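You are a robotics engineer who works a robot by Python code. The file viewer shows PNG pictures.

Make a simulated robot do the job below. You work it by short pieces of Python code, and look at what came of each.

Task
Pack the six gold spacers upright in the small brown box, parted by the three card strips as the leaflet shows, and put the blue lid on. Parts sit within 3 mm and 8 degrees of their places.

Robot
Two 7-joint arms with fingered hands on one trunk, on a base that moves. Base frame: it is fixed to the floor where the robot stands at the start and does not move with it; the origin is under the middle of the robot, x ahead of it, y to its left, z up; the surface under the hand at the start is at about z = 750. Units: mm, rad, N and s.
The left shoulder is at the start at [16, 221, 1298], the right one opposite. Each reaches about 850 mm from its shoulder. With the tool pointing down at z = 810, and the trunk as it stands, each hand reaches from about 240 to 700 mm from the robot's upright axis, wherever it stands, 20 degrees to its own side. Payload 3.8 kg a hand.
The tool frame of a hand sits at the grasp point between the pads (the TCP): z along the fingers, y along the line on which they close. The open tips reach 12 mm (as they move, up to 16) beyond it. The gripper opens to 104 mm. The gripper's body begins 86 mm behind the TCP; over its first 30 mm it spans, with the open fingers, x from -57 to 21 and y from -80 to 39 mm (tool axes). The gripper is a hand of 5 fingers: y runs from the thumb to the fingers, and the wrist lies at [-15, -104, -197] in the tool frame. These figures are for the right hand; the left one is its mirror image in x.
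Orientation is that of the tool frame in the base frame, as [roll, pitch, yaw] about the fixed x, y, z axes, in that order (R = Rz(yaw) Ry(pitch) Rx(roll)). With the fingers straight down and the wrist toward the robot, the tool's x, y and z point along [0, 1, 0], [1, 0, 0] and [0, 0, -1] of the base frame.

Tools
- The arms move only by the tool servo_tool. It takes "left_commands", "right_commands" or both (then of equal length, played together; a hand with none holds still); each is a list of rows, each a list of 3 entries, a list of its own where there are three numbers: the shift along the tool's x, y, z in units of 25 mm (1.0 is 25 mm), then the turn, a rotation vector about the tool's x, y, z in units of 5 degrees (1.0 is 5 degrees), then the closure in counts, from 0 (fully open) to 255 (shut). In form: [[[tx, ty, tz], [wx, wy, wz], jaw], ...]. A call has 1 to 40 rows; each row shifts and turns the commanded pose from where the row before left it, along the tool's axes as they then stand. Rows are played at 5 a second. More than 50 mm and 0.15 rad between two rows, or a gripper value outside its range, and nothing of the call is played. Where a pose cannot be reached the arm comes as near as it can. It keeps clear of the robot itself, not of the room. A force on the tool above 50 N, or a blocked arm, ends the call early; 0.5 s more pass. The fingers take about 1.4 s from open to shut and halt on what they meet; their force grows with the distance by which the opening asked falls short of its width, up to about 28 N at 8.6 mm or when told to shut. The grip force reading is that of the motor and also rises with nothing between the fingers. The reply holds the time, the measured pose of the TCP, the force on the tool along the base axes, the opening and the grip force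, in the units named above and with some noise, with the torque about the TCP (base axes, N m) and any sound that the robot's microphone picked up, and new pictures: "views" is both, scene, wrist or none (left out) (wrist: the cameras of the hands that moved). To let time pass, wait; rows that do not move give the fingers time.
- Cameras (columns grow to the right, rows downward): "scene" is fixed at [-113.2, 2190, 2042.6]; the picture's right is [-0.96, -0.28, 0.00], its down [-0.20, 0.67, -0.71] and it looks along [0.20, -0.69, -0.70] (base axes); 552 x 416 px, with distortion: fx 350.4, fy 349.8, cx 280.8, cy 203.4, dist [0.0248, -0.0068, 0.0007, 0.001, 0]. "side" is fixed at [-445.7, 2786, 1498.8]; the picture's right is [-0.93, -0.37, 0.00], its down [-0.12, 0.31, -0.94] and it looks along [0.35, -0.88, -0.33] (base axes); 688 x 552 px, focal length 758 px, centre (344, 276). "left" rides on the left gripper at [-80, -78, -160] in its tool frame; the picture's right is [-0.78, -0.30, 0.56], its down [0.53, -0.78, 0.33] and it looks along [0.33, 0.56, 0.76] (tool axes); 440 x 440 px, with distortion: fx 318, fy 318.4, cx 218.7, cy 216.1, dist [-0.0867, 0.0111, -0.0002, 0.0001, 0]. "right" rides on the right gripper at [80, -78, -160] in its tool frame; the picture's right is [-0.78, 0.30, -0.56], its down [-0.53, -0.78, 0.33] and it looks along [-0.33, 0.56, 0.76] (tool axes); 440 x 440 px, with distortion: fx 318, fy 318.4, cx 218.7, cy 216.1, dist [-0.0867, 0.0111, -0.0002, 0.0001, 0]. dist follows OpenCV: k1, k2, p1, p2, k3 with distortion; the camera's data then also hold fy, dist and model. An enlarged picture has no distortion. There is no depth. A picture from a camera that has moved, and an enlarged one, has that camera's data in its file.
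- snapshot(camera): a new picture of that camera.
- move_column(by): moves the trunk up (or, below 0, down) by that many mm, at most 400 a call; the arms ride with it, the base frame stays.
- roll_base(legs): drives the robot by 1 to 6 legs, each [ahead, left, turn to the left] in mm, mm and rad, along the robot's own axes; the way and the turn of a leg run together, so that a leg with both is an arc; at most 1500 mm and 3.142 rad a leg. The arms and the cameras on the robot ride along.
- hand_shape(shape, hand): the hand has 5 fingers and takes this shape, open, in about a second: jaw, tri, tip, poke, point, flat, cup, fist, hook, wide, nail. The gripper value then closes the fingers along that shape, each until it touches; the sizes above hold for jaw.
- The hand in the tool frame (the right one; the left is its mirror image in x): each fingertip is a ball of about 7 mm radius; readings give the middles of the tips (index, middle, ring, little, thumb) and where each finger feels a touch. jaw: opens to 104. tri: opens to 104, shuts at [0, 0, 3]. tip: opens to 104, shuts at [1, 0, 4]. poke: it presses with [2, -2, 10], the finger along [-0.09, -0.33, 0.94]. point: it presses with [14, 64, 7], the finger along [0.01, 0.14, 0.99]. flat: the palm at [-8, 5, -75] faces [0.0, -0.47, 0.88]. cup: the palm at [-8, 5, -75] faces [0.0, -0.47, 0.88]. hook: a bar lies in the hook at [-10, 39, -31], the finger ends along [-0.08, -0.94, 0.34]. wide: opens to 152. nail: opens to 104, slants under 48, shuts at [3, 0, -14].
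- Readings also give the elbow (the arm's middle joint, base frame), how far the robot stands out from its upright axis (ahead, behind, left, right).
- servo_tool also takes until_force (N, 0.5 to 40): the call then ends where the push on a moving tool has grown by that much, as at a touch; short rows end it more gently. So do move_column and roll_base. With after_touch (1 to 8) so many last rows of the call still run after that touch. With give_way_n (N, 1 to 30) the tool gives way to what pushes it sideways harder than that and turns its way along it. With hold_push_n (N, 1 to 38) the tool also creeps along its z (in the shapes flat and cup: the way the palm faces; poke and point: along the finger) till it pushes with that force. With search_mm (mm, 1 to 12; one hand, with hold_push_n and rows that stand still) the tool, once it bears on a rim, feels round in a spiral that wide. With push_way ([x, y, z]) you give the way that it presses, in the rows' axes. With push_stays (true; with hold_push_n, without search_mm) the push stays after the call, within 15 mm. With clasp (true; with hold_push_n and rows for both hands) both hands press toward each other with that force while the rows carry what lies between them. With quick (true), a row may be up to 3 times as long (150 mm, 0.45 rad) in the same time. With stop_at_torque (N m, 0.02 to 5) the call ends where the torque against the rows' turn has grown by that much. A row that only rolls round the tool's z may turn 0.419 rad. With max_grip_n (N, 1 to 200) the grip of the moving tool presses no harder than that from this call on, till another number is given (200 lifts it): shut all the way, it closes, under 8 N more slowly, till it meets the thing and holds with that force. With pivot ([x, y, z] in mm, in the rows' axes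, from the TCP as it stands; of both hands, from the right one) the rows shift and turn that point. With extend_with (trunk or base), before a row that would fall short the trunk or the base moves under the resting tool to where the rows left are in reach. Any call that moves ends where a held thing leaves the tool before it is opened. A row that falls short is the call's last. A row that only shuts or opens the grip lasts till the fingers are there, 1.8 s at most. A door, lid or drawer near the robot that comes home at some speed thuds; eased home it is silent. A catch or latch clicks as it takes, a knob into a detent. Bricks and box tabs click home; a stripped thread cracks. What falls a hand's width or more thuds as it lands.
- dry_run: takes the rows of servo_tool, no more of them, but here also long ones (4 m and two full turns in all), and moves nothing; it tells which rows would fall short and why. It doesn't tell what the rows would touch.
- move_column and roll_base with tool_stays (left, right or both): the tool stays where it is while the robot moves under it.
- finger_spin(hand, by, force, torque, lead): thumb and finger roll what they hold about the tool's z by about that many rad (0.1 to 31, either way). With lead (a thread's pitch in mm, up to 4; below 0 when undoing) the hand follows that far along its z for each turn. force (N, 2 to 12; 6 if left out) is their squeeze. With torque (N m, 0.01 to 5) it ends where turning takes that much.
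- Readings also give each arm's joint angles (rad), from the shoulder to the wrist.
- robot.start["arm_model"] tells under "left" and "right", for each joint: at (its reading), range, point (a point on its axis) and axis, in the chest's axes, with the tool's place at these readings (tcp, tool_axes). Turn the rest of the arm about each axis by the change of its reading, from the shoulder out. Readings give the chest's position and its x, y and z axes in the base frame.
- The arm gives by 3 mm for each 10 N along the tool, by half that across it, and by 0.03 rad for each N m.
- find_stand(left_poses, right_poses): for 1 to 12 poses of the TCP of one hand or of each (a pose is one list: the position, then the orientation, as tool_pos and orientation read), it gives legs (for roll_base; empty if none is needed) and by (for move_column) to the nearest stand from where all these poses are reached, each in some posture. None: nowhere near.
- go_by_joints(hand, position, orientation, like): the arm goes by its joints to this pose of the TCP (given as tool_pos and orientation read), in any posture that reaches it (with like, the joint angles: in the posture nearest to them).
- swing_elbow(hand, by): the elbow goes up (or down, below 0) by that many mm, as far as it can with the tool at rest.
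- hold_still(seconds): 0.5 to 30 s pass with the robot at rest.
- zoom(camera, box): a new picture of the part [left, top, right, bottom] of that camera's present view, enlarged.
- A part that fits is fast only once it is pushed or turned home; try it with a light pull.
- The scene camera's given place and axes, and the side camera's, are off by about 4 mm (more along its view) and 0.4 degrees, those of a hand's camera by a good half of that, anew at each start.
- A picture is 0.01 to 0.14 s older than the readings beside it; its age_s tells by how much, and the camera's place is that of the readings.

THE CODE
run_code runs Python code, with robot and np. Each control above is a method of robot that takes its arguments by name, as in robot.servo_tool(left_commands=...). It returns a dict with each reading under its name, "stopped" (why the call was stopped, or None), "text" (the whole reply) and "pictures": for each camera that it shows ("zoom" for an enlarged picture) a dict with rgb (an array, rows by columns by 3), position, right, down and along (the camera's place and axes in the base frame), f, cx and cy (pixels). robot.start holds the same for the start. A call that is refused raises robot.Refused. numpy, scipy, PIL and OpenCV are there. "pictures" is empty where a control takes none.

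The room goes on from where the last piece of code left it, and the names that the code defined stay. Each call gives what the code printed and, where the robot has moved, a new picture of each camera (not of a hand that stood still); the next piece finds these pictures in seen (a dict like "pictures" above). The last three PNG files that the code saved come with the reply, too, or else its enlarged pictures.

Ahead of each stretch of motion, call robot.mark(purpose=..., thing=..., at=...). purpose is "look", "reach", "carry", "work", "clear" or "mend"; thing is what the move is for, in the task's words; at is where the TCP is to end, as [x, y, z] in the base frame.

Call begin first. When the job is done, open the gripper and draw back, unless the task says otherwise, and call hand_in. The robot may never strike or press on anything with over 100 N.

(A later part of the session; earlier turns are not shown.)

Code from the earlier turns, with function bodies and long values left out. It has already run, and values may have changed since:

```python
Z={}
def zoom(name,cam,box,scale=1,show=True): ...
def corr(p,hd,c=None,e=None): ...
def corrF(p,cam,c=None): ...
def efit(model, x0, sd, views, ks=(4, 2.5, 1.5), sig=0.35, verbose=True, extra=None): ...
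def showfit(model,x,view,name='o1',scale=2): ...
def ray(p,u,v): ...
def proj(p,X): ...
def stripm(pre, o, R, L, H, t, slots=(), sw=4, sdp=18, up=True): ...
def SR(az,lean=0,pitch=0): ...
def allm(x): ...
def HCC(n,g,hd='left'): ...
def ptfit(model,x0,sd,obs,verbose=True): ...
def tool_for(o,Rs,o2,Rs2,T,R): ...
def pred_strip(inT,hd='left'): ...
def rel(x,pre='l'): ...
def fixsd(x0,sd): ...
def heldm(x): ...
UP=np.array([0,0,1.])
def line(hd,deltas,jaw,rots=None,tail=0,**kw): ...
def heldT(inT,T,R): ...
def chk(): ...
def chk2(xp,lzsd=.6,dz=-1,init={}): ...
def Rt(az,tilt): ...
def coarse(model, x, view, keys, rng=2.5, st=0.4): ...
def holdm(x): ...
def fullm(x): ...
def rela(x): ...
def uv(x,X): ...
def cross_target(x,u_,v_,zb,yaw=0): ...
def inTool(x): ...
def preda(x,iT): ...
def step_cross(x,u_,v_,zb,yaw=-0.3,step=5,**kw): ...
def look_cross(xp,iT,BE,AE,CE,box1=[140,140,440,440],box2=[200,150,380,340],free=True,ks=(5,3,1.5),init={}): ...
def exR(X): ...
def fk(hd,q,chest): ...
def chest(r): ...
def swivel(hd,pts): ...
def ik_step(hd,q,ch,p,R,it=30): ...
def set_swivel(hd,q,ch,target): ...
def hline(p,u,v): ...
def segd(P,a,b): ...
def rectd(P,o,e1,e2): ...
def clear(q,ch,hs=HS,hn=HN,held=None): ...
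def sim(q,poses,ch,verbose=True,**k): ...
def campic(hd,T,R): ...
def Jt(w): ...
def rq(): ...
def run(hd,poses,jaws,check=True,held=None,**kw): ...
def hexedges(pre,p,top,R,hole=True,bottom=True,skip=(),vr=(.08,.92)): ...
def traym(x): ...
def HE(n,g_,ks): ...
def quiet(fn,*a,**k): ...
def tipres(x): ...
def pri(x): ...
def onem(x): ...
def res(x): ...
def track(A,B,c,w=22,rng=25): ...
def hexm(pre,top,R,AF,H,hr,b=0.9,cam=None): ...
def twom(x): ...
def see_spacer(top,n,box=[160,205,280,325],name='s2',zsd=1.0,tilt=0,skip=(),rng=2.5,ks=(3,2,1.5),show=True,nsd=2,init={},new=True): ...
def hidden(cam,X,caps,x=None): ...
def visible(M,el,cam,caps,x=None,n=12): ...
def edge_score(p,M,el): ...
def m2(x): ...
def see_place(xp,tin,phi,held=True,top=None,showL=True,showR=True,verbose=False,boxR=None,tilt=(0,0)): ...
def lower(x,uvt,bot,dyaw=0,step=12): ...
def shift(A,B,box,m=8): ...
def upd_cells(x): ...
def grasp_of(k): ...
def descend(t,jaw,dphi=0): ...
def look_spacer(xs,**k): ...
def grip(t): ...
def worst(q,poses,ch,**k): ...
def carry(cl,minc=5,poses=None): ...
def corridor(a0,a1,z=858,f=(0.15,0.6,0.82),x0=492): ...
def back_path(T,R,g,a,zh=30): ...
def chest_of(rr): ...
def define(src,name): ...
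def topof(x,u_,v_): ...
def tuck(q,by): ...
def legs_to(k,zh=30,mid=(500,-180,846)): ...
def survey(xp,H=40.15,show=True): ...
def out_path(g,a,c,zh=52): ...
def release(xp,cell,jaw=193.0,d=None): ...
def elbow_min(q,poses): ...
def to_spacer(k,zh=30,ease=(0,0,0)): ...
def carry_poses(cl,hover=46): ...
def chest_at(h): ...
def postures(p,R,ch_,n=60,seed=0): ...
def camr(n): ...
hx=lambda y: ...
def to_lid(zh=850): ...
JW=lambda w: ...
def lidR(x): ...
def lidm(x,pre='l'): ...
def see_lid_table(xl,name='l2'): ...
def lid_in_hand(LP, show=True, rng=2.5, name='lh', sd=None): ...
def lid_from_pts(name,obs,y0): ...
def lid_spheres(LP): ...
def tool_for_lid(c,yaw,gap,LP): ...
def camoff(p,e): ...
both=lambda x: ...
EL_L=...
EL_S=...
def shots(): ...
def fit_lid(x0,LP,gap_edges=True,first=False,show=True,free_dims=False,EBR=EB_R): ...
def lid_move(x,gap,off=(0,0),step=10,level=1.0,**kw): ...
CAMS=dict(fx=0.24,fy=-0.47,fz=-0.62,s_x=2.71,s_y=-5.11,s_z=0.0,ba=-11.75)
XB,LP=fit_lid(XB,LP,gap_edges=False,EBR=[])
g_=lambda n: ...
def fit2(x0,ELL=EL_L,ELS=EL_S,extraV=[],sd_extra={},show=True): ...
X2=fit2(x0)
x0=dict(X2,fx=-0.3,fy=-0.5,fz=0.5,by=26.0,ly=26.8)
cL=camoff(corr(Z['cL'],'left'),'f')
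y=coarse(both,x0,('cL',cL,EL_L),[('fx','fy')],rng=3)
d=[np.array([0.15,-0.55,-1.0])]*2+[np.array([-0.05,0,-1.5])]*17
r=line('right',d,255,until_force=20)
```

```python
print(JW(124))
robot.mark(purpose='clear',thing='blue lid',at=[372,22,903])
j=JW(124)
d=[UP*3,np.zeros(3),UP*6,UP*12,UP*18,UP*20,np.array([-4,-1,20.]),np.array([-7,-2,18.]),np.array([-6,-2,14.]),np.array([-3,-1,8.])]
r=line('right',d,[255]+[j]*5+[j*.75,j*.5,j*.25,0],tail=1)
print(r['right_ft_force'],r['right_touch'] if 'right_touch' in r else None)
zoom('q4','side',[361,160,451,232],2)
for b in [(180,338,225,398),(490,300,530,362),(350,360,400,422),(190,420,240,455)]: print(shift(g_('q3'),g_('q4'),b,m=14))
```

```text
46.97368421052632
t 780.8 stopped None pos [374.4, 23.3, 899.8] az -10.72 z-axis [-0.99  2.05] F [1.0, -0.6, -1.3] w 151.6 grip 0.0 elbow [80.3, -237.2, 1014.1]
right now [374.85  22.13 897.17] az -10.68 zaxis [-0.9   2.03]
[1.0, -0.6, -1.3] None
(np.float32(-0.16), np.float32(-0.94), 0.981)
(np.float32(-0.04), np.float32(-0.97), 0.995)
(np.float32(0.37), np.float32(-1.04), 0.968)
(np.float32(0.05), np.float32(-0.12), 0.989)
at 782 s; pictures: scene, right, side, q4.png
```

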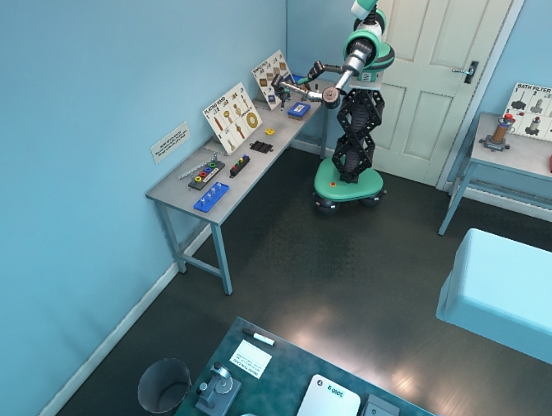

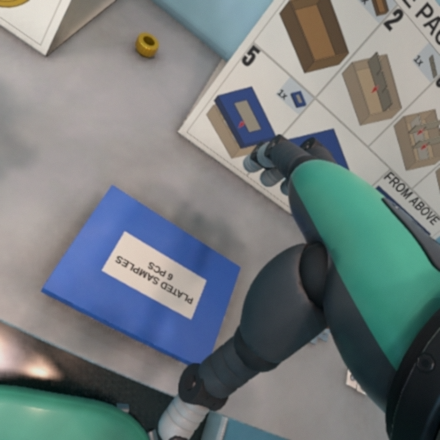

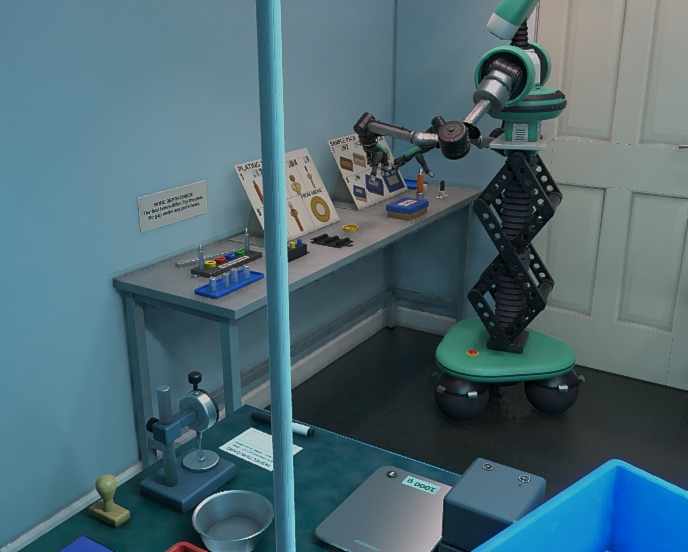

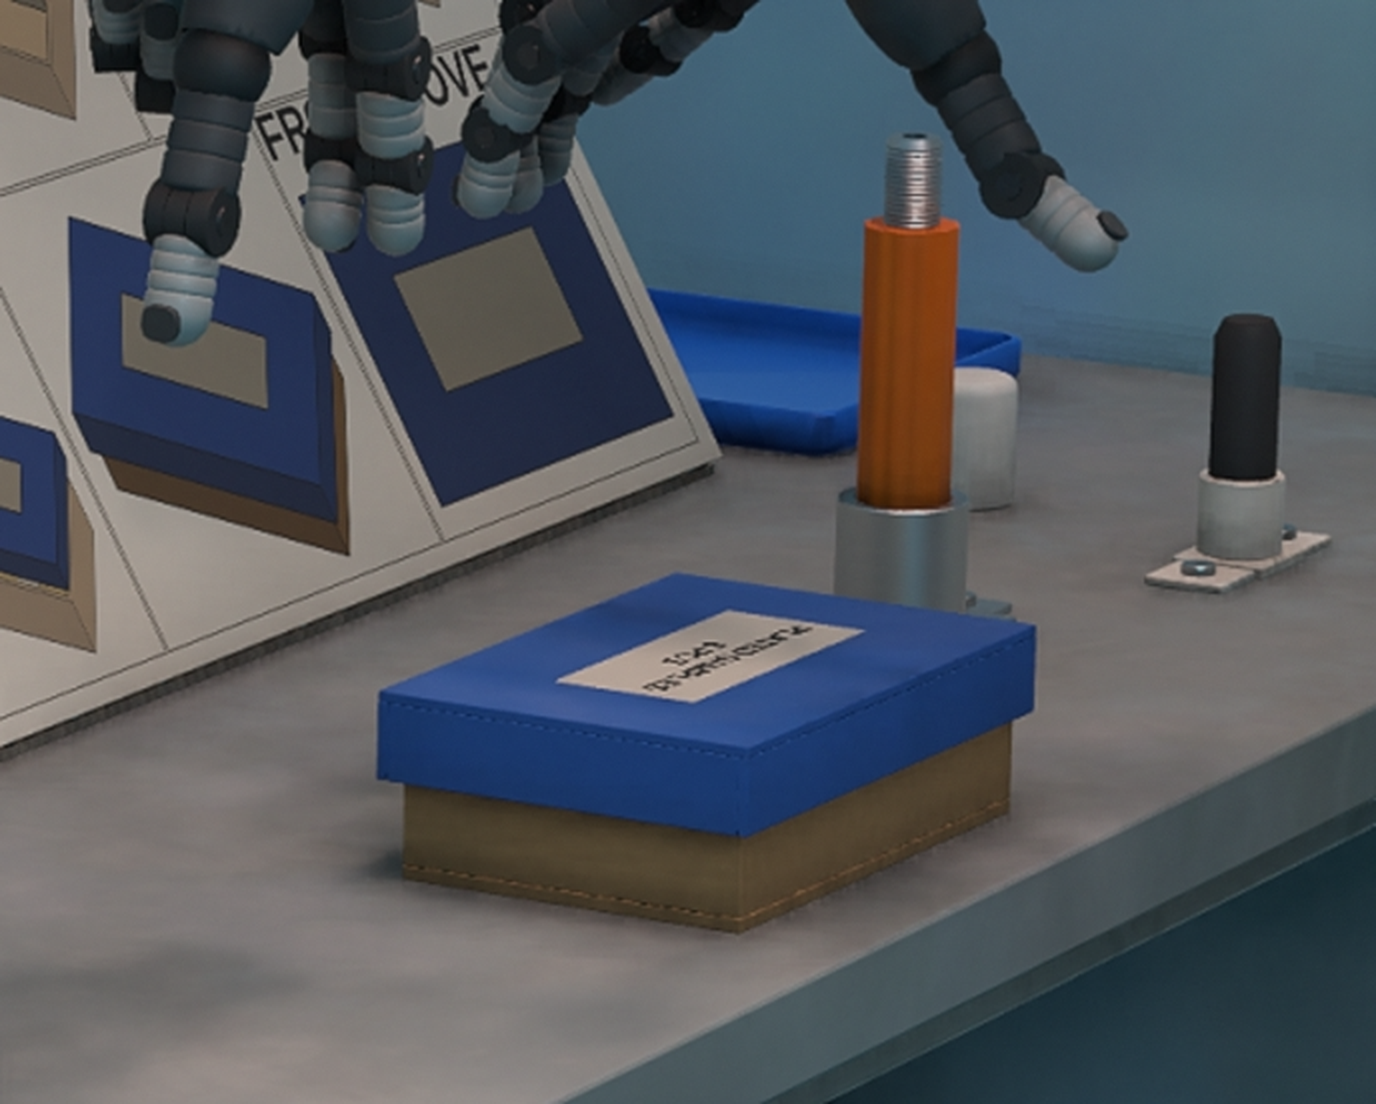

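```python
shots()
x0=dict(X2,lx=390.6,ly=27.3,lz=800.2,la=-11.75,lp=0,lr=0,bx=389.8,by=26.0,fx=-0.5,fy=0.3,fz=0.8)
cL=camoff(corr(Z['cL'],'left'),'f')
ELL=[('TL',.03,.97),('BL',.03,.97),('TF',.03,.97),('TR',.03,.97),('BN',.03,.97),('TN',.03,.97),('AF',.05,.95),('AN',.05,.95),('AL',.1,.9),('AR',.1,.9)]
ELS=[('BL',.03,.97),('BN',.03,.97),('VFL',.1,.9),('VNR',.1,.9),('TF',.03,.97),('TR',.03,.97),('TL',.03,.97),('TN',.03,.97)]
y=coarse(both,x0,('cL',cL,ELL),[('lx','ly')],rng=3)
X3=fit2(y,ELL,ELS)
```

```text
bx 389.91(0.08)  by 26.15(0.23)  ba -11.48(0.06)  fx -0.64(0.11)  fy 1.67(0.30)  fz 2.54(0.20)  lx 390.29(0.10)  ly 27.58(0.31)  lz 800.92(0.09)  lr -0.03(0.04)  lp -0.07(0.05)  la -11.60(0.04)
cL/vFL n5 0.23~0.04  cL/vNL n4 -0.18~0.19  cL/bL n42 -0.12~0.05  cL/TL n52 -0.08~0.15  cL/BL n50 0.02~0.08  cL/TF n51 0.17~0.08  cL/TR n45 0.83~0.10  cL/BN n54 0.11~0.05  cL/TN n54 -0.02~0.08  cL/AF n29 0.02~0.04  cL/AN n30 -0.22~0.04  cL/AL n16 -0.25~0.03  cL/AR n15 0.18~0.04  cS/vFL n9 -0.04~0.09  cS/vNR n9 0.03~0.10  cS/bL n40 0.32~0.11  cS/bN n34 0.12~0.15  cS/BL n43 -0.04~0.06  cS/BN n36 0.11~0.03  cS/VFL n8 0.05~0.07  cS/VNR n8 -0.01~0.09  cS/TF n37 -0.13~0.03  cS/TR n42 -0.39~0.07  cS/TL n44 0.10~0.04  cS/TN n36 0.05~0.16

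lid off box u,v [0.09 1.48] top z 800.9 yaw -0.12 pitch -0.07 roll -0.03 top corners [np.float64(801.0), np.float64(801.0), np.float64(800.8), np.float64(800.9)]
at 785 s; pictures: o1.png, o2.png
```

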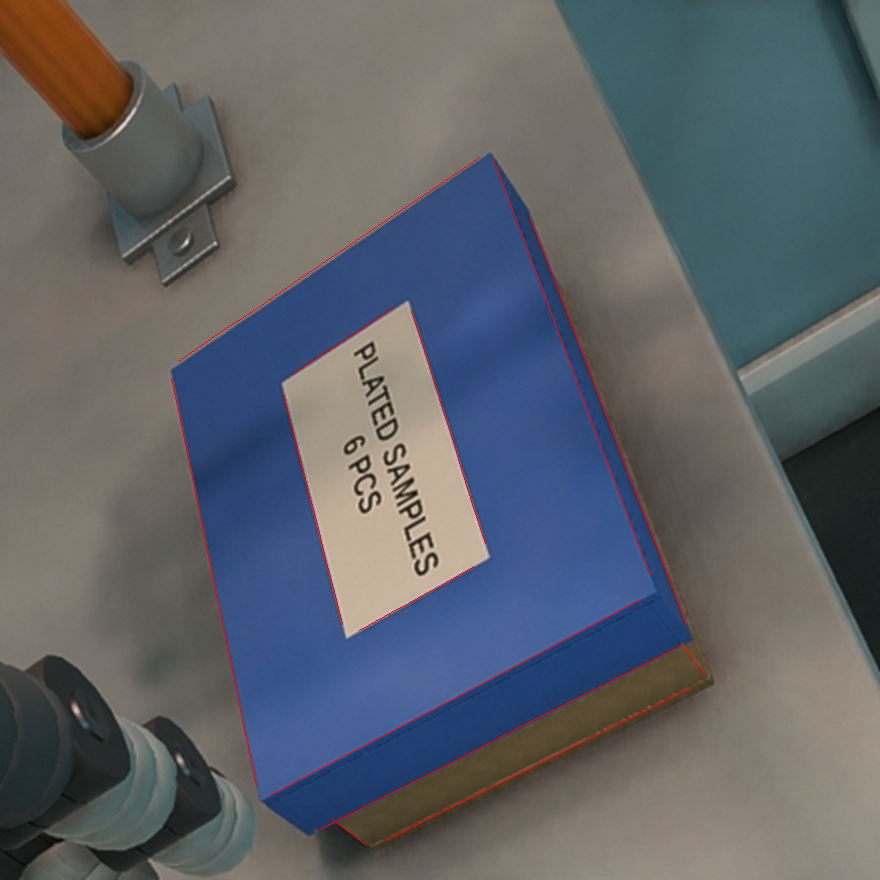

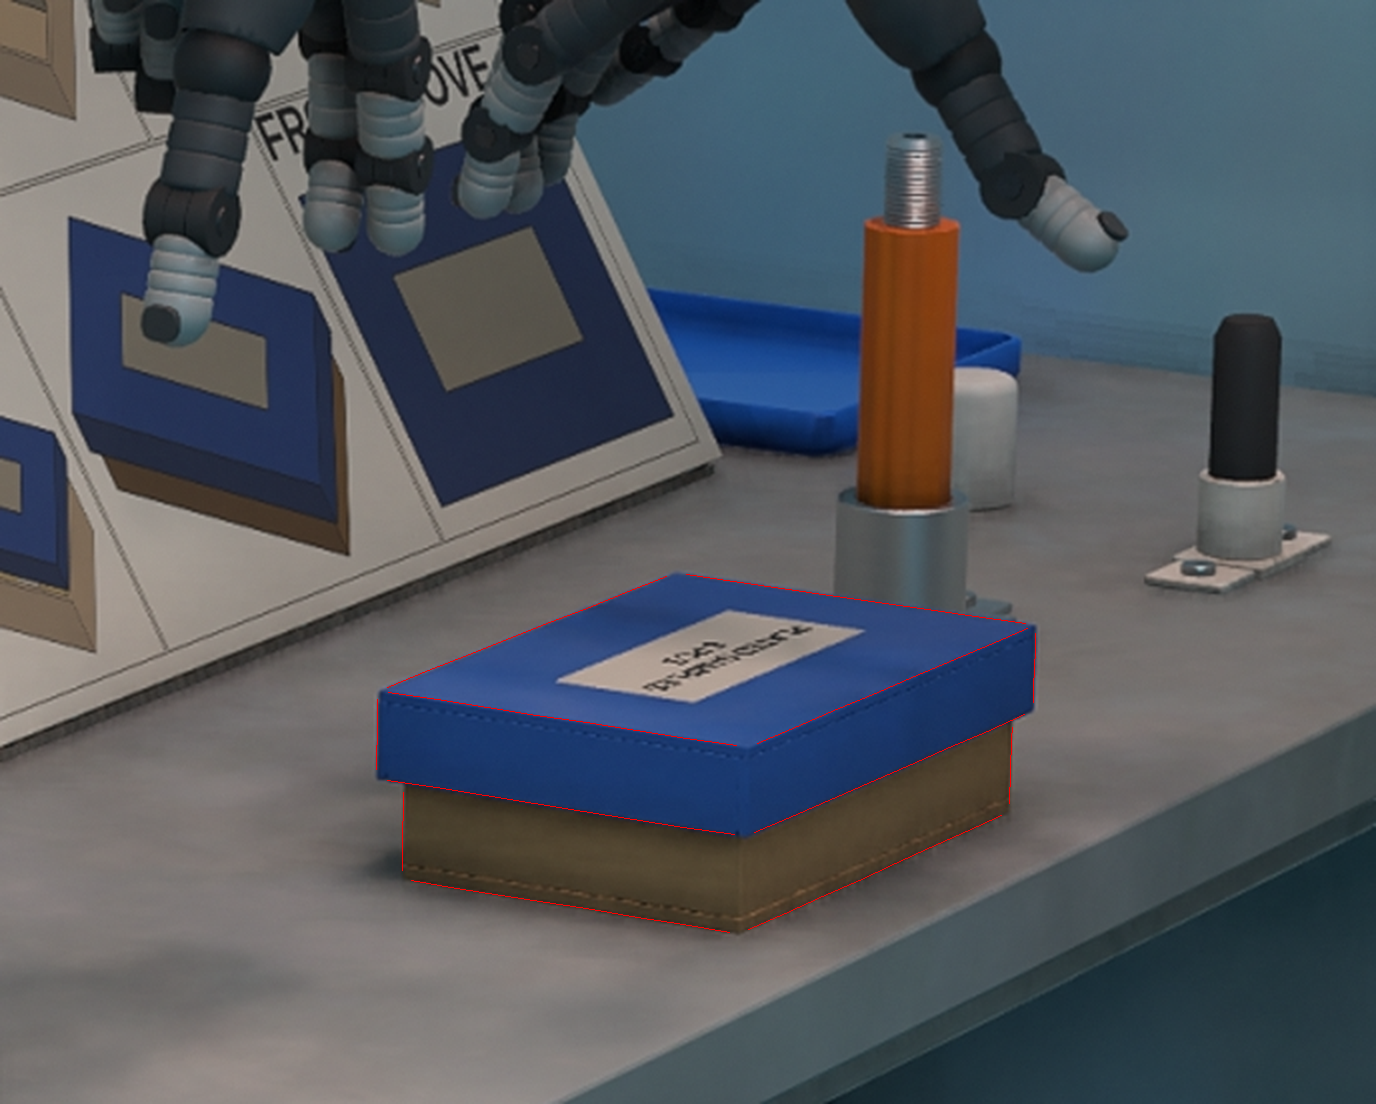

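Request:
hand_in()

```text
Handed in.
```

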